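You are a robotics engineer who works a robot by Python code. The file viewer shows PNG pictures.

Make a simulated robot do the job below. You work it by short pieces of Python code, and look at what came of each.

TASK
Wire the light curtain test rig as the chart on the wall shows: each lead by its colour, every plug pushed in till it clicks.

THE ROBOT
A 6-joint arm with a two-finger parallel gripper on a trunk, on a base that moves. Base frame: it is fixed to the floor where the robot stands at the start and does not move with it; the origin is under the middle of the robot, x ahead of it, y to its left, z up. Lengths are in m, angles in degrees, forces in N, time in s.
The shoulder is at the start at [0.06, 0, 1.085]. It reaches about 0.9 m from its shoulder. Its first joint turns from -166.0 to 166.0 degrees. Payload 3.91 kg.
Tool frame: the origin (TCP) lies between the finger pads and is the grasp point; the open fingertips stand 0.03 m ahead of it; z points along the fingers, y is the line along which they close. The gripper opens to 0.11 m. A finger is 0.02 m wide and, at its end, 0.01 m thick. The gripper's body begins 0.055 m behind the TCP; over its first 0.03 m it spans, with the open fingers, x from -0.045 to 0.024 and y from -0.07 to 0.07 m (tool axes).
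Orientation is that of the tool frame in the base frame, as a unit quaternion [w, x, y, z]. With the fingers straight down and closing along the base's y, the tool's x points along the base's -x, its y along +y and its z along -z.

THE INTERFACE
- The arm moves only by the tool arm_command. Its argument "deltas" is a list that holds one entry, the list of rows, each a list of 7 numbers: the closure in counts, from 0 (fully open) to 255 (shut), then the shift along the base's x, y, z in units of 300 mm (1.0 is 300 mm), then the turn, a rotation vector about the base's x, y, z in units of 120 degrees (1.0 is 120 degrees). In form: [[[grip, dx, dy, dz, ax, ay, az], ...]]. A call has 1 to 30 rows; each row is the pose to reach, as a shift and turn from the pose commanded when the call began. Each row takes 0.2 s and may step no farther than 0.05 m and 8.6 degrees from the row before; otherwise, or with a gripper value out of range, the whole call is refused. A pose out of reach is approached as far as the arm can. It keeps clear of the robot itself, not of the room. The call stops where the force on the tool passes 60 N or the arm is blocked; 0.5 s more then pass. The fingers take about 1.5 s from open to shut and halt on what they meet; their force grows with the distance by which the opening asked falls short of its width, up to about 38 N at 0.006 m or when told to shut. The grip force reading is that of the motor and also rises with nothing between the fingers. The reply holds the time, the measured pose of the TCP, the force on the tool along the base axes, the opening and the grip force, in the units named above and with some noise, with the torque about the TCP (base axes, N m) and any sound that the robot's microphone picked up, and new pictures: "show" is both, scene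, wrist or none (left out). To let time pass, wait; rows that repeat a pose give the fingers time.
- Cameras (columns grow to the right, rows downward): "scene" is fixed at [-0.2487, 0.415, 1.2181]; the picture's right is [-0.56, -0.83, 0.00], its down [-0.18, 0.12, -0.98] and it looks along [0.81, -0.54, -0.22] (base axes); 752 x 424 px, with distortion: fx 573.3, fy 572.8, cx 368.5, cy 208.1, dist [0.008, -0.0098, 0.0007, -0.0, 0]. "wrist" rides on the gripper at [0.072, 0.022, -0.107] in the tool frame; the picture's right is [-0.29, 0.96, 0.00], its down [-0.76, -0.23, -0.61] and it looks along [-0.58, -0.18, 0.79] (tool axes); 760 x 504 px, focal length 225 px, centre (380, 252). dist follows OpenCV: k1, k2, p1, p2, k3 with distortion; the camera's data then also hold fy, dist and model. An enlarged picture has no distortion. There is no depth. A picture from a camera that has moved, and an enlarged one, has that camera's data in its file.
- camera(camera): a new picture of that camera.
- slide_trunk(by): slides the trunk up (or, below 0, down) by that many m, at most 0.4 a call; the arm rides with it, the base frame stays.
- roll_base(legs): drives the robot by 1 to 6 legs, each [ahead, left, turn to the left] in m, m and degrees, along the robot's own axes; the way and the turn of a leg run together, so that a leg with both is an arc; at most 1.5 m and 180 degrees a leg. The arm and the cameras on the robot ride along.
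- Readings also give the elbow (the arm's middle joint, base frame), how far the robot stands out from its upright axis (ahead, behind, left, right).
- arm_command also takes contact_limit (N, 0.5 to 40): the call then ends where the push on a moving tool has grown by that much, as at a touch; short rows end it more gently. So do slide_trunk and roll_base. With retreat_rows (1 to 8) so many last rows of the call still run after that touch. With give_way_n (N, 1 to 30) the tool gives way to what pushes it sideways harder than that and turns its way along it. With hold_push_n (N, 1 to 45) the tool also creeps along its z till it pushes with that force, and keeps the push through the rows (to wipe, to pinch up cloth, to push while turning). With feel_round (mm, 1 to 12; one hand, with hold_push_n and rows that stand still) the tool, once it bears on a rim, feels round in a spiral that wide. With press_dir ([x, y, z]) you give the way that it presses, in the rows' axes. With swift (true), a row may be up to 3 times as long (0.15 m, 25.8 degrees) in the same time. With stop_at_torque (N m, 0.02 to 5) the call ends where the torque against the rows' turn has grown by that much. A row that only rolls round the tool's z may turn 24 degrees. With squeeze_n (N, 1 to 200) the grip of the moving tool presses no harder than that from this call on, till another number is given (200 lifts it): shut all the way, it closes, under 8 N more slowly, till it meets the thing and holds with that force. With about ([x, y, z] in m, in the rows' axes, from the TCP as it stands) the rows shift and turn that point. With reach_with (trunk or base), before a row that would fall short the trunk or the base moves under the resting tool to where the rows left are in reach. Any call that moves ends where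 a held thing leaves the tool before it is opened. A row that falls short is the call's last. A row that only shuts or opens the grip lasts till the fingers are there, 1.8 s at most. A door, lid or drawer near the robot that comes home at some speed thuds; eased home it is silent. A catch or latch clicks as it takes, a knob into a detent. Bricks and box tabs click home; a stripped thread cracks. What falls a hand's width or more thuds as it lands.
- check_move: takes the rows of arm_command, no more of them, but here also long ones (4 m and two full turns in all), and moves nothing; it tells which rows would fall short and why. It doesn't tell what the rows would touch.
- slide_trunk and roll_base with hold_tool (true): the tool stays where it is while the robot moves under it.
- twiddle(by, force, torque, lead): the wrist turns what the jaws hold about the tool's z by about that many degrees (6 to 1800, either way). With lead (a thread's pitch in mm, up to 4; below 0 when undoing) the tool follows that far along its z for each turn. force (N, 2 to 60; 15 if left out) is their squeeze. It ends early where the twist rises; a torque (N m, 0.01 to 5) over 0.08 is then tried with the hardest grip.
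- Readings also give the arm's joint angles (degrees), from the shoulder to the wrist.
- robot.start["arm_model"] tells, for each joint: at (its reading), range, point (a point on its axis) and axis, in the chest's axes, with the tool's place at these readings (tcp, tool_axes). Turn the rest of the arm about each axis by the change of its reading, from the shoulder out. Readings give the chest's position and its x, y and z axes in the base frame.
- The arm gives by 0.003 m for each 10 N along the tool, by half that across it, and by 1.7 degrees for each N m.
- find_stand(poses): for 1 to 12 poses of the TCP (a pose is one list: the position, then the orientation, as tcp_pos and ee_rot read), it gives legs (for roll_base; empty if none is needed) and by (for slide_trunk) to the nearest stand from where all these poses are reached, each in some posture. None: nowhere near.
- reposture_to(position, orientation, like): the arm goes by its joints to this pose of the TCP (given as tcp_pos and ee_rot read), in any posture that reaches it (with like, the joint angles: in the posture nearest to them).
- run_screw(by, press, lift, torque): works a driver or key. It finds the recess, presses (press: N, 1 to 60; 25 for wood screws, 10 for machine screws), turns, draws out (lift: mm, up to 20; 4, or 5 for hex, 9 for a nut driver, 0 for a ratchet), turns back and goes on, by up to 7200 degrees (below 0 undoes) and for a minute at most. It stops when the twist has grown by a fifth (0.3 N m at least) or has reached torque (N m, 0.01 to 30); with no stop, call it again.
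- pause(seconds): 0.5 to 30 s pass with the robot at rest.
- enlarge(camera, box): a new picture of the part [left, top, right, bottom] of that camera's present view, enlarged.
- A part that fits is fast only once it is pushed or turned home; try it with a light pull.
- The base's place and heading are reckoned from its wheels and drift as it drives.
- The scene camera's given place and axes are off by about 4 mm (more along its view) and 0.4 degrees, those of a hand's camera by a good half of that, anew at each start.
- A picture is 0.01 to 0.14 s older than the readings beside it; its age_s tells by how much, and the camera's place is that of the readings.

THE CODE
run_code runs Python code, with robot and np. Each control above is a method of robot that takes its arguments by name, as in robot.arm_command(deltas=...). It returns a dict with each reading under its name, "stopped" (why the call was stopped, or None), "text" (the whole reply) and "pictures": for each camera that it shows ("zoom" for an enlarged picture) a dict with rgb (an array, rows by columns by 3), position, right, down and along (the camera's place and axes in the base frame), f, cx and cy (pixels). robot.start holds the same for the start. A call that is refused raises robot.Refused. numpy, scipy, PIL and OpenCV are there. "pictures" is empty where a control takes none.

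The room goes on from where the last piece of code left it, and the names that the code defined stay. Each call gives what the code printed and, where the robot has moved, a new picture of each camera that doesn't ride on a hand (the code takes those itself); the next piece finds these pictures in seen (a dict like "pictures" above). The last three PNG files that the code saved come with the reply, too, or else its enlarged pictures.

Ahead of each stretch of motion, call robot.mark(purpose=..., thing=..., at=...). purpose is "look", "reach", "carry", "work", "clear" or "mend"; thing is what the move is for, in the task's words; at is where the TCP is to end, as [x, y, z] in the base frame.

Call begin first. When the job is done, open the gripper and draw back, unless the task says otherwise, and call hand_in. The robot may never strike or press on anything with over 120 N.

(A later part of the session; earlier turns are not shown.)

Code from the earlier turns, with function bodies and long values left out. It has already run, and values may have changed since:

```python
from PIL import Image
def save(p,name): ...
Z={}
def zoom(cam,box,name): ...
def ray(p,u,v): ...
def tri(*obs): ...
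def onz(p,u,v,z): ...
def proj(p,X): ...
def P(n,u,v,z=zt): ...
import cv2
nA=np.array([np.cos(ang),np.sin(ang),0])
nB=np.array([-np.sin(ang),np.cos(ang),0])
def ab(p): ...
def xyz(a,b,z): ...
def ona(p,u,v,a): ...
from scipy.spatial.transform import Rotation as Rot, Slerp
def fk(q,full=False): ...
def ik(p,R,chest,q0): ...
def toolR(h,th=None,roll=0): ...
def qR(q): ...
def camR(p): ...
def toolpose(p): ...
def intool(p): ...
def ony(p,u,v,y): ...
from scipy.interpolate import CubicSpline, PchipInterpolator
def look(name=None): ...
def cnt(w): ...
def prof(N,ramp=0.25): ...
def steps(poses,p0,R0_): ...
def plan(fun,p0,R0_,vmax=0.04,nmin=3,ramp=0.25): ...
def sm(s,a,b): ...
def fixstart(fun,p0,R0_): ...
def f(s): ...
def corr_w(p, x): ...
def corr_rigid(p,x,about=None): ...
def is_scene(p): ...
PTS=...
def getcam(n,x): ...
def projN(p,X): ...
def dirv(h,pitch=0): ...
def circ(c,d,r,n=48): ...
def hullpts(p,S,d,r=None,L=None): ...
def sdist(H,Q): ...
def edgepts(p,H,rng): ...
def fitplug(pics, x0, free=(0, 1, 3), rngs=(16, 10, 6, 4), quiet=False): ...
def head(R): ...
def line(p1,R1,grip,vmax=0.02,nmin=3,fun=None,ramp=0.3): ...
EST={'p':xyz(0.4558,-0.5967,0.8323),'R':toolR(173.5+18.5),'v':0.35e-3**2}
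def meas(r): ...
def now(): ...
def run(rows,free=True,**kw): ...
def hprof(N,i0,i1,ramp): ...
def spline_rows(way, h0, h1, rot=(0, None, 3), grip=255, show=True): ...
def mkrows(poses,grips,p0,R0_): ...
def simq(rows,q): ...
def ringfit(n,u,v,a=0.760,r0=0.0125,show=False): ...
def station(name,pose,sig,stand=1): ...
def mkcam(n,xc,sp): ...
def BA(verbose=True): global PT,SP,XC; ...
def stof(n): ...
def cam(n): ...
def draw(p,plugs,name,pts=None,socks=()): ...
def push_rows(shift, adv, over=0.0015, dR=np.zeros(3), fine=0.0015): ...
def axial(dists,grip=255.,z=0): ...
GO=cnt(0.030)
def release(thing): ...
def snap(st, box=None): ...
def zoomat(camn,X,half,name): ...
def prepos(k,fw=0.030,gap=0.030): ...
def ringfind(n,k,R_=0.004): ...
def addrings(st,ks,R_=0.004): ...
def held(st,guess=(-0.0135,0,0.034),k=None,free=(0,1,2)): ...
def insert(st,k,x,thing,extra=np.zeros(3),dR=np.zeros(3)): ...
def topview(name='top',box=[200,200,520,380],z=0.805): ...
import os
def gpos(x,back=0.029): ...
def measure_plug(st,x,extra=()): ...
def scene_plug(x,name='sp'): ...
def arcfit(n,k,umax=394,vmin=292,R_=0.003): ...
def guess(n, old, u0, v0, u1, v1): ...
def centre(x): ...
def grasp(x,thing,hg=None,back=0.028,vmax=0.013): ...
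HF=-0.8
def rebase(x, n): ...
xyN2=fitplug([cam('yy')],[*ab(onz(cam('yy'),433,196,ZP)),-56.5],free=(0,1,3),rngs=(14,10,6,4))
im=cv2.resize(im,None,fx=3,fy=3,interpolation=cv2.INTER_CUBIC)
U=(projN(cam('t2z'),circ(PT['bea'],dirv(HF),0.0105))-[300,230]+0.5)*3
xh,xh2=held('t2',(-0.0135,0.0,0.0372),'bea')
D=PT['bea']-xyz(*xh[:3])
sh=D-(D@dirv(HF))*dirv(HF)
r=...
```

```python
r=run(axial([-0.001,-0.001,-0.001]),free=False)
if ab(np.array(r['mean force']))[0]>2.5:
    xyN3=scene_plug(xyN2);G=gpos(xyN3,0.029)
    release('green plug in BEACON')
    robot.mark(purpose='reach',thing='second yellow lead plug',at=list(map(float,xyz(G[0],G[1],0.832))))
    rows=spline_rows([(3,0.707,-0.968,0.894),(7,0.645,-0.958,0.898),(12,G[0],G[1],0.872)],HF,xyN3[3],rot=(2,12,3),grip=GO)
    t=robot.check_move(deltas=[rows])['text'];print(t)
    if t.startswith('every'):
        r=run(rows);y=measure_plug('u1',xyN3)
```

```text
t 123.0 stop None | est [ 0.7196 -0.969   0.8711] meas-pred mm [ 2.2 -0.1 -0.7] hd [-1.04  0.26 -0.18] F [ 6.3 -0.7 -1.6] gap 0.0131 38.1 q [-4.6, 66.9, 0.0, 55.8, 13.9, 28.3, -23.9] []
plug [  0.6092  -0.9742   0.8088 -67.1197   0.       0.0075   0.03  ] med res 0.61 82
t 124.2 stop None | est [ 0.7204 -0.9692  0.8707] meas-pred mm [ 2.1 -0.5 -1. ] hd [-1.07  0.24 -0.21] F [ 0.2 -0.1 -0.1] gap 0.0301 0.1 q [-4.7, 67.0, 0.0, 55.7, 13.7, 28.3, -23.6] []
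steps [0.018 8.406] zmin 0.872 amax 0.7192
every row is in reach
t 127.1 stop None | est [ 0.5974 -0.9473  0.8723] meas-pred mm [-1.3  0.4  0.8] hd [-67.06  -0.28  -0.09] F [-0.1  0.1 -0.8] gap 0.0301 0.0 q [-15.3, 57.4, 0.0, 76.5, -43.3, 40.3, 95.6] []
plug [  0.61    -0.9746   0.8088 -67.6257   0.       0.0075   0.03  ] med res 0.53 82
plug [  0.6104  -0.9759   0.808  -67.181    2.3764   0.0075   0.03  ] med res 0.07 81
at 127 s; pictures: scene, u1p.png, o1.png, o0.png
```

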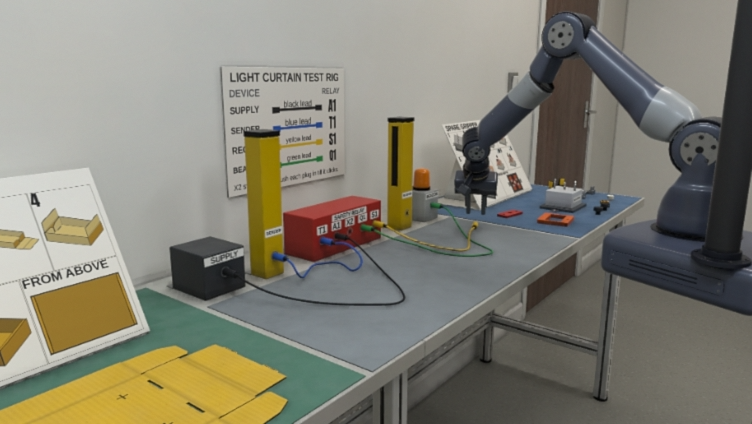

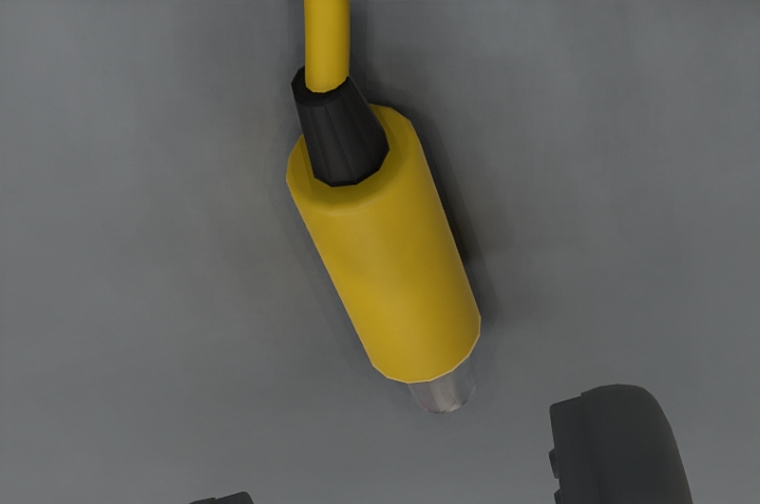

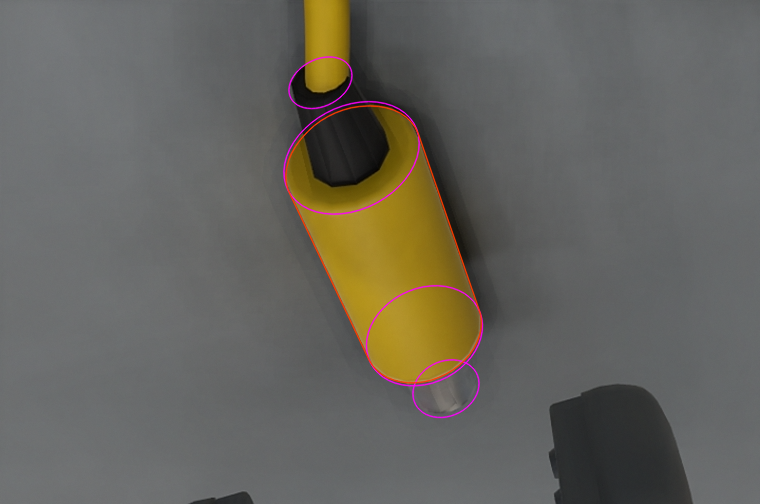

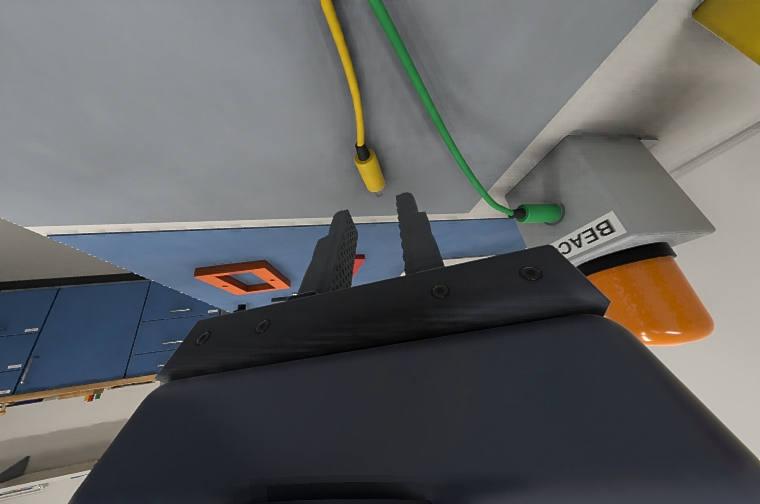

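```python
y[3]=-67.4;y[2]+=0.0003
r=grasp(y,'second yellow lead plug',back=0.029)
if 0.0125<r['finger_gap']<0.0155:
    Pp=prepos('rec',fw=0.029);Pp[2]+=0.0008
    robot.mark(purpose='carry',thing='yellow lead plug to the RECEIVER socket',at=list(map(float,xyz(*Pp))))
    rows=spline_rows([(3,0.601,-0.943,0.86),(8,0.638,-0.885,0.893),(14,*Pp)],y[3],HF,rot=(1,13,3))
    t=robot.check_move(deltas=[rows])['text'];print(t)
    if t.startswith('every'):
        r=run(rows);snap('u2');zoom('wrist',[320,180,440,280],'u2z');zoomat('scene',PT['rec']-0.02*nA,32,'u2s')
        addrings('u2',['bea'][:0]);PTS['rec'].append(arcfit('u2z','rec',umax=391,vmin=292,R_=0.004))
        BA(False);cam_scene=cam('S0');print(ab(SP['u2'][0]),head(SP['u2'][1]),ab(PT['rec']))
        xh,xh2=held('u2',(-0.0132,0.0,0.035),'rec');save(Z['u2'],'o3.png')
```

```text
t 129.0 stop None | est [ 0.5987 -0.9478  0.8316] meas-pred mm [-0.3 -0.  -0.9] hd [-67.43  -0.26  -0.14] F [-0.1  0.2  0.7] gap 0.013 37.9 q [-15.3, 62.8, 0.0, 74.6, -46.2, 38.1, 99.8] []
steps [0.018 6.753] zmin 0.8362 amax 0.6945
every row is in reach
t 132.3 stop None | est [ 0.6946 -0.8385  0.8694] meas-pred mm [ 0.2 -0.2 -0.1] hd [-0.71 -0.06  0.6 ] F [-0.   0.5  0.2] gap 0.013 38.0 q [-17.0, 61.6, 0.0, 68.0, 3.1, 20.4, -3.6] []
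u2z {'position': array([ 0.8082, -0.5894,  0.9258]), 'right': array([-0.0513,  0.9867,  0.1542]), 'down': array([ 0.4106, -0.1199,  0.9039]), 'along': array([ 0.9103,  0.1096, -0.399 ]), 'f': 1133.6, 'cx': 380.0, 'cy': 362.9, 'age_s': 0.095} (504, 760, 3)
arc offset mm [-0.5352  0.1885] res 0.03 22
[ 0.6946 -0.8381  0.8692] (np.float64(-0.7438350382331577), np.float64(-0.035058786416229636), np.float64(0.3078385648460819)) [ 0.7536 -0.8393  0.8458]
plug [ 0.7231 -0.8382  0.8464 -0.7438 -0.0351  0.0075  0.03  ] med res 0.48 101
plug [ 0.7231 -0.8383  0.8463 -0.9324 -0.0428  0.0075  0.03  ] med res 0.46 101
in tool [-0.0133  0.0002  0.034 ]
adv 0.030455183467601236 shift mm [-0.0102 -0.7311 -0.6226]
at 132 s; pictures: scene, o1.png, o2.png, o3.png
```

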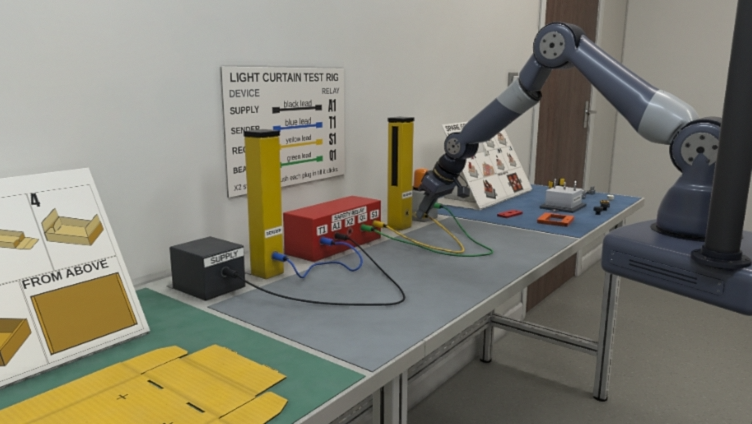

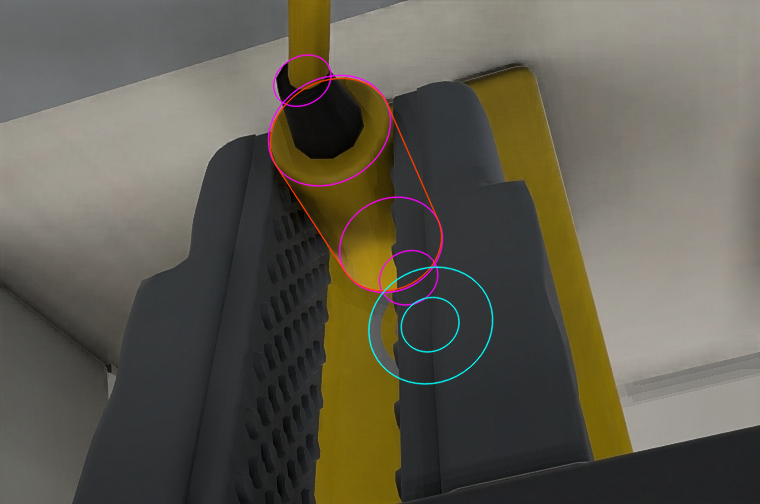

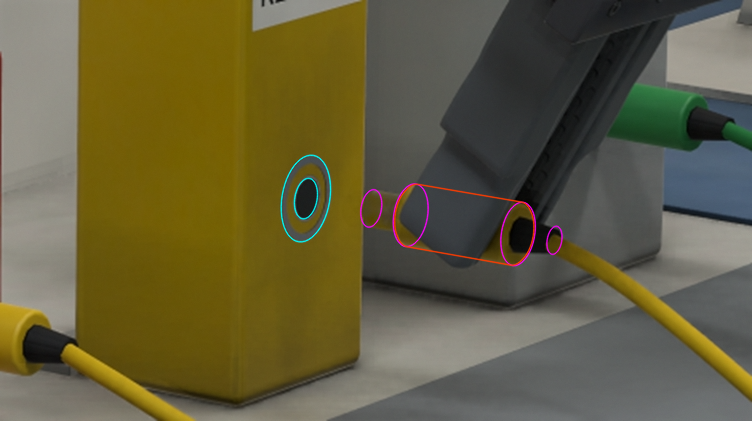

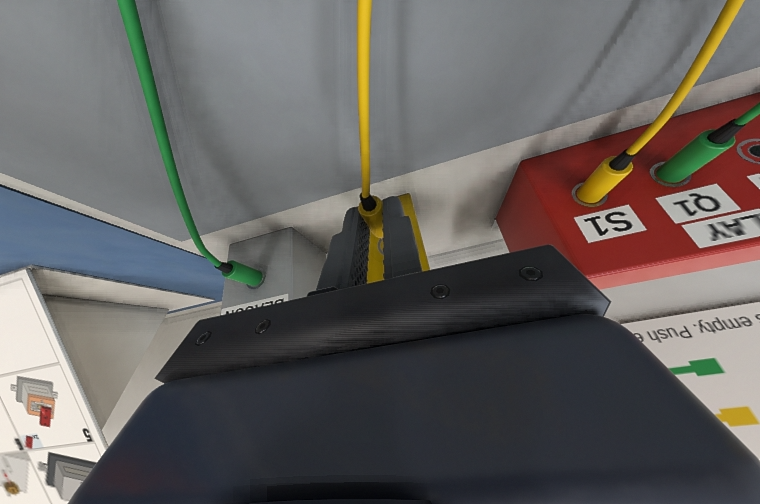

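```python
d=dirv(HF);D=PT['rec']-xyz(*xh[:3]);adv=D@d;shift=D-adv*d
EST['p'],EST['R']=SP['u2'][0].copy(),SP['u2'][1].copy()
robot.mark(purpose='work',thing='push yellow plug into the RECEIVER socket till it clicks',at=list(map(float,EST['p']+D)))
rows=push_rows(shift,adv,over=0.0055,fine=0.0021);rows.append(rows[-1])
r=run(rows,free=False,contact_limit=22)
if r['stopped'] is None and 'snap' in r['text']:
    robot.mark(purpose='work',thing='light pull on yellow plug in RECEIVER',at=list(map(float,EST['p']-0.0072*d)))
    r=run(axial([-0.0038,-0.0072,-0.0072,-0.0072]),free=False)
zoom('wrist',[320,180,440,280],'post_w');zoomat('scene',PT['rec']-0.02*nA,35,'post_s')
```

```text
t 135.4 stop None | est [ 0.7305 -0.8394  0.8686] meas-pred mm [-6.  -0.2  0.9] hd [-0.75 -0.55  0.09] F [-11.5   0.6   2.3] gap 0.013 37.8 q [-17.2, 65.5, 0.0, 59.0, 1.5, 26.1, -2.1] ['heard: snap']
t 136.3 stop None | est [ 0.7233 -0.8393  0.8686] meas-pred mm [0.8 0.2 0.6] hd [-0.66  0.41  0.22] F [3.8 1.3 0.1] gap 0.013 38.4 q [-17.1, 65.0, 0.0, 60.4, 1.8, 24.1, -2.5] []
post_w {'position': array([ 0.8367, -0.5806,  0.9248]), 'right': array([-0.0538,  0.9871,  0.1506]), 'down': array([ 0.4033, -0.1165,  0.9076]), 'along': array([ 0.9135,  0.1095, -0.3919]), 'f': 1133.6, 'cx': 380.0, 'cy': 362.9, 'age_s': 0.085} (504, 760, 3)
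at 136 s; pictures: scene, post_w.png, post_s.png
```

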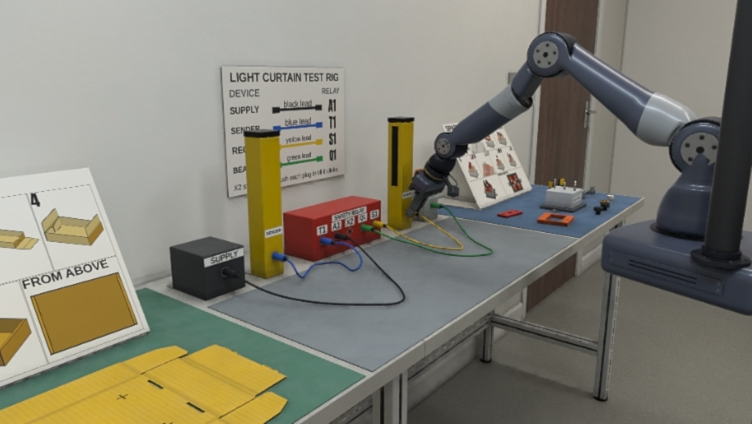

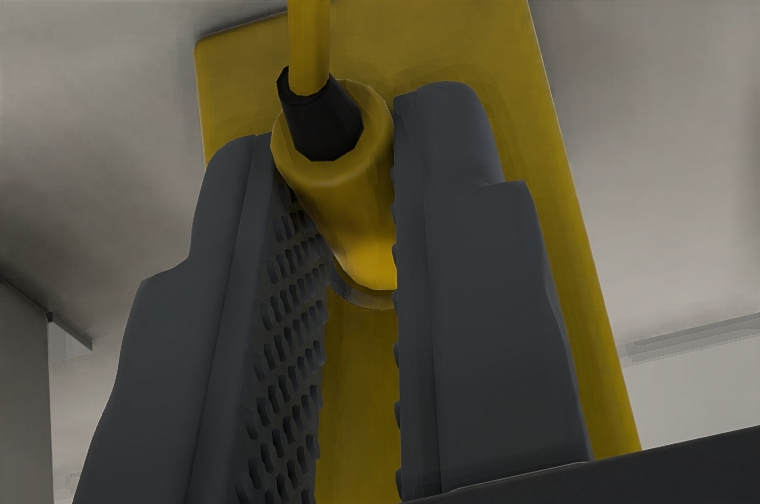

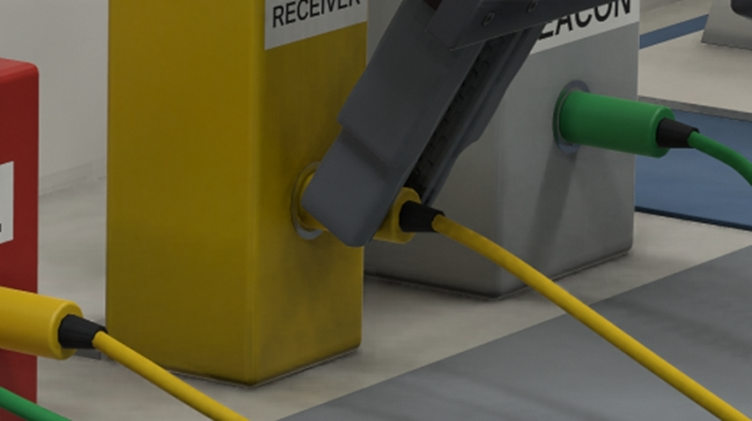

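```python
p0,Ra=now();A=ab(p0)
cs=CubicSpline([0,3,7,12],[A,[0.711,-0.839,0.895],[0.645,-0.839,0.96],[0.57,-0.839,1.01]],bc_type='clamped')
poses=[(xyz(*cs(i)),Rot.from_rotvec(Rot.from_matrix(toolR(HF+18.5,8)@Ra.T).as_rotvec()*sm(i,3,12)).as_matrix()@Ra) for i in range(1,13)]
rows=[[GO,0,0,0,0,0,0]]+mkrows(poses,[GO*(1-sm(i,3,10)) for i in range(1,13)],p0,Ra)
t=robot.check_move(deltas=[rows])['text'];print(t)
if t.startswith('every'):
    robot.mark(purpose='clear',thing='the wired test rig',at=list(map(float,poses[-1][0])))
    r=run(rows)
    for k in ['sup','snd','T1','A1','Q1','S1','rec','bea']:
        zoomat('scene',PT[k]-0.015*nA,32,'fin');os.remove('fin.png')
        x=fitplug([cam('fin')],[*ab(PT[k]+0.0005*nA),HF],free=(0,2),rngs=(8,5,3),quiet=True)
        print(k,'gap mm',round((ab(PT[k])[0]-x[0])*1e3,1),'dz',round((x[2]-PT[k][2])*1e3,1))
    zoom('scene',[195,235,315,303],'e1');zoom('scene',[300,203,410,265],'e2');zoom('scene',[375,180,495,260],'e3')
```

```text
every row is in reach
t 140.2 stop None | est [ 0.5689 -0.8381  1.0108] meas-pred mm [-1.8  1.5  1.3] hd [ -0.67 -21.78  -0.12] F [ 0.7 -0.1  0.6] gap 0.1099 0.1 q [-17.0, 38.6, 0.0, 77.3, 0.0, 55.9, -1.2] []
sup gap mm -1.5 dz 0.1
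snd gap mm -0.6 dz -0.2
T1 gap mm -0.5 dz -0.3
A1 gap mm -0.3 dz 0.3
Q1 gap mm -0.3 dz -0.2
S1 gap mm -0.3 dz -0.2
rec gap mm 0.1 dz 0.1
bea gap mm -0.4 dz -0.4
e1 {'position': array([-0.2487,  0.415 ,  1.2181]), 'right': array([-0.5553, -0.8317,  0.    ]), 'down': array([-0.1837,  0.1227, -0.9753]), 'along': array([ 0.8111, -0.5416, -0.2209]), 'f': 3542.8, 'cx': 1076.7, 'cy': -166.2, 'age_s': 0.096} (421, 752, 3)
e2 {'position': array([-0.2487,  0.415 ,  1.2181]), 'right': array([-0.5553, -0.8317,  0.    ]), 'down': array([-0.1837,  0.1227, -0.9753]), 'along': array([ 0.8111, -0.5416, -0.2209]), 'f': 3885.4, 'cx': 467.3, 'cy': 34.5, 'age_s': 0.096} (421, 752, 3)
e3 {'position': array([-0.2487,  0.415 ,  1.2181]), 'right': array([-0.5553, -0.8317,  0.    ]), 'down': array([-0.1837,  0.1227, -0.9753]), 'along': array([ 0.8111, -0.5416, -0.2209]), 'f': 3011.8, 'cx': 26.7, 'cy': 147.6, 'age_s': 0.096} (421, 752, 3)
at 140 s; pictures: scene, e1.png, e2.png, e3.png
```

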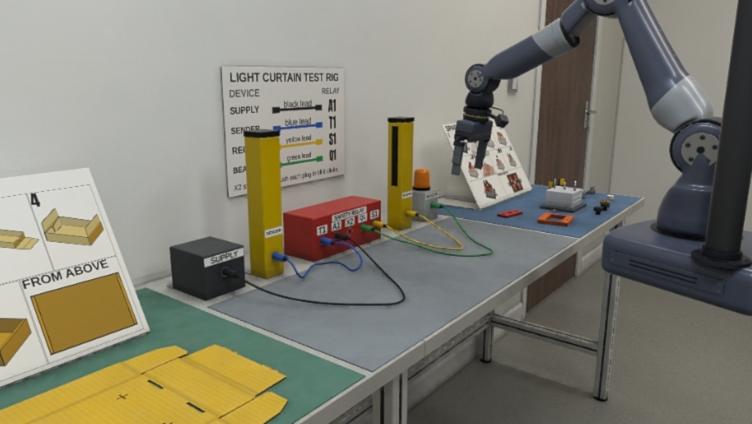

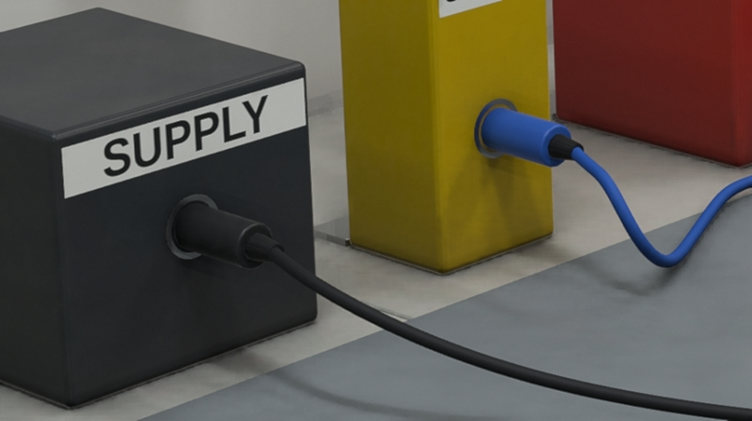

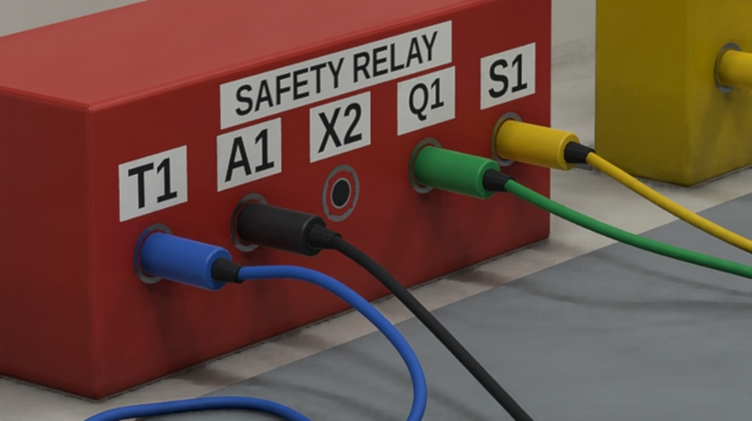

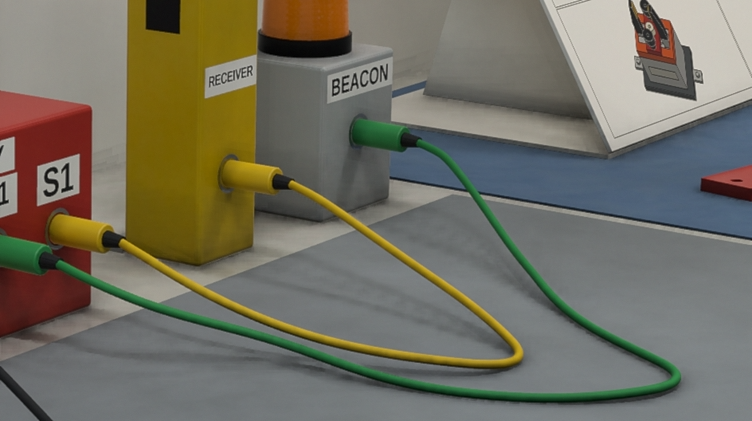

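Request:
hand_in()

```text
Handed in.
```

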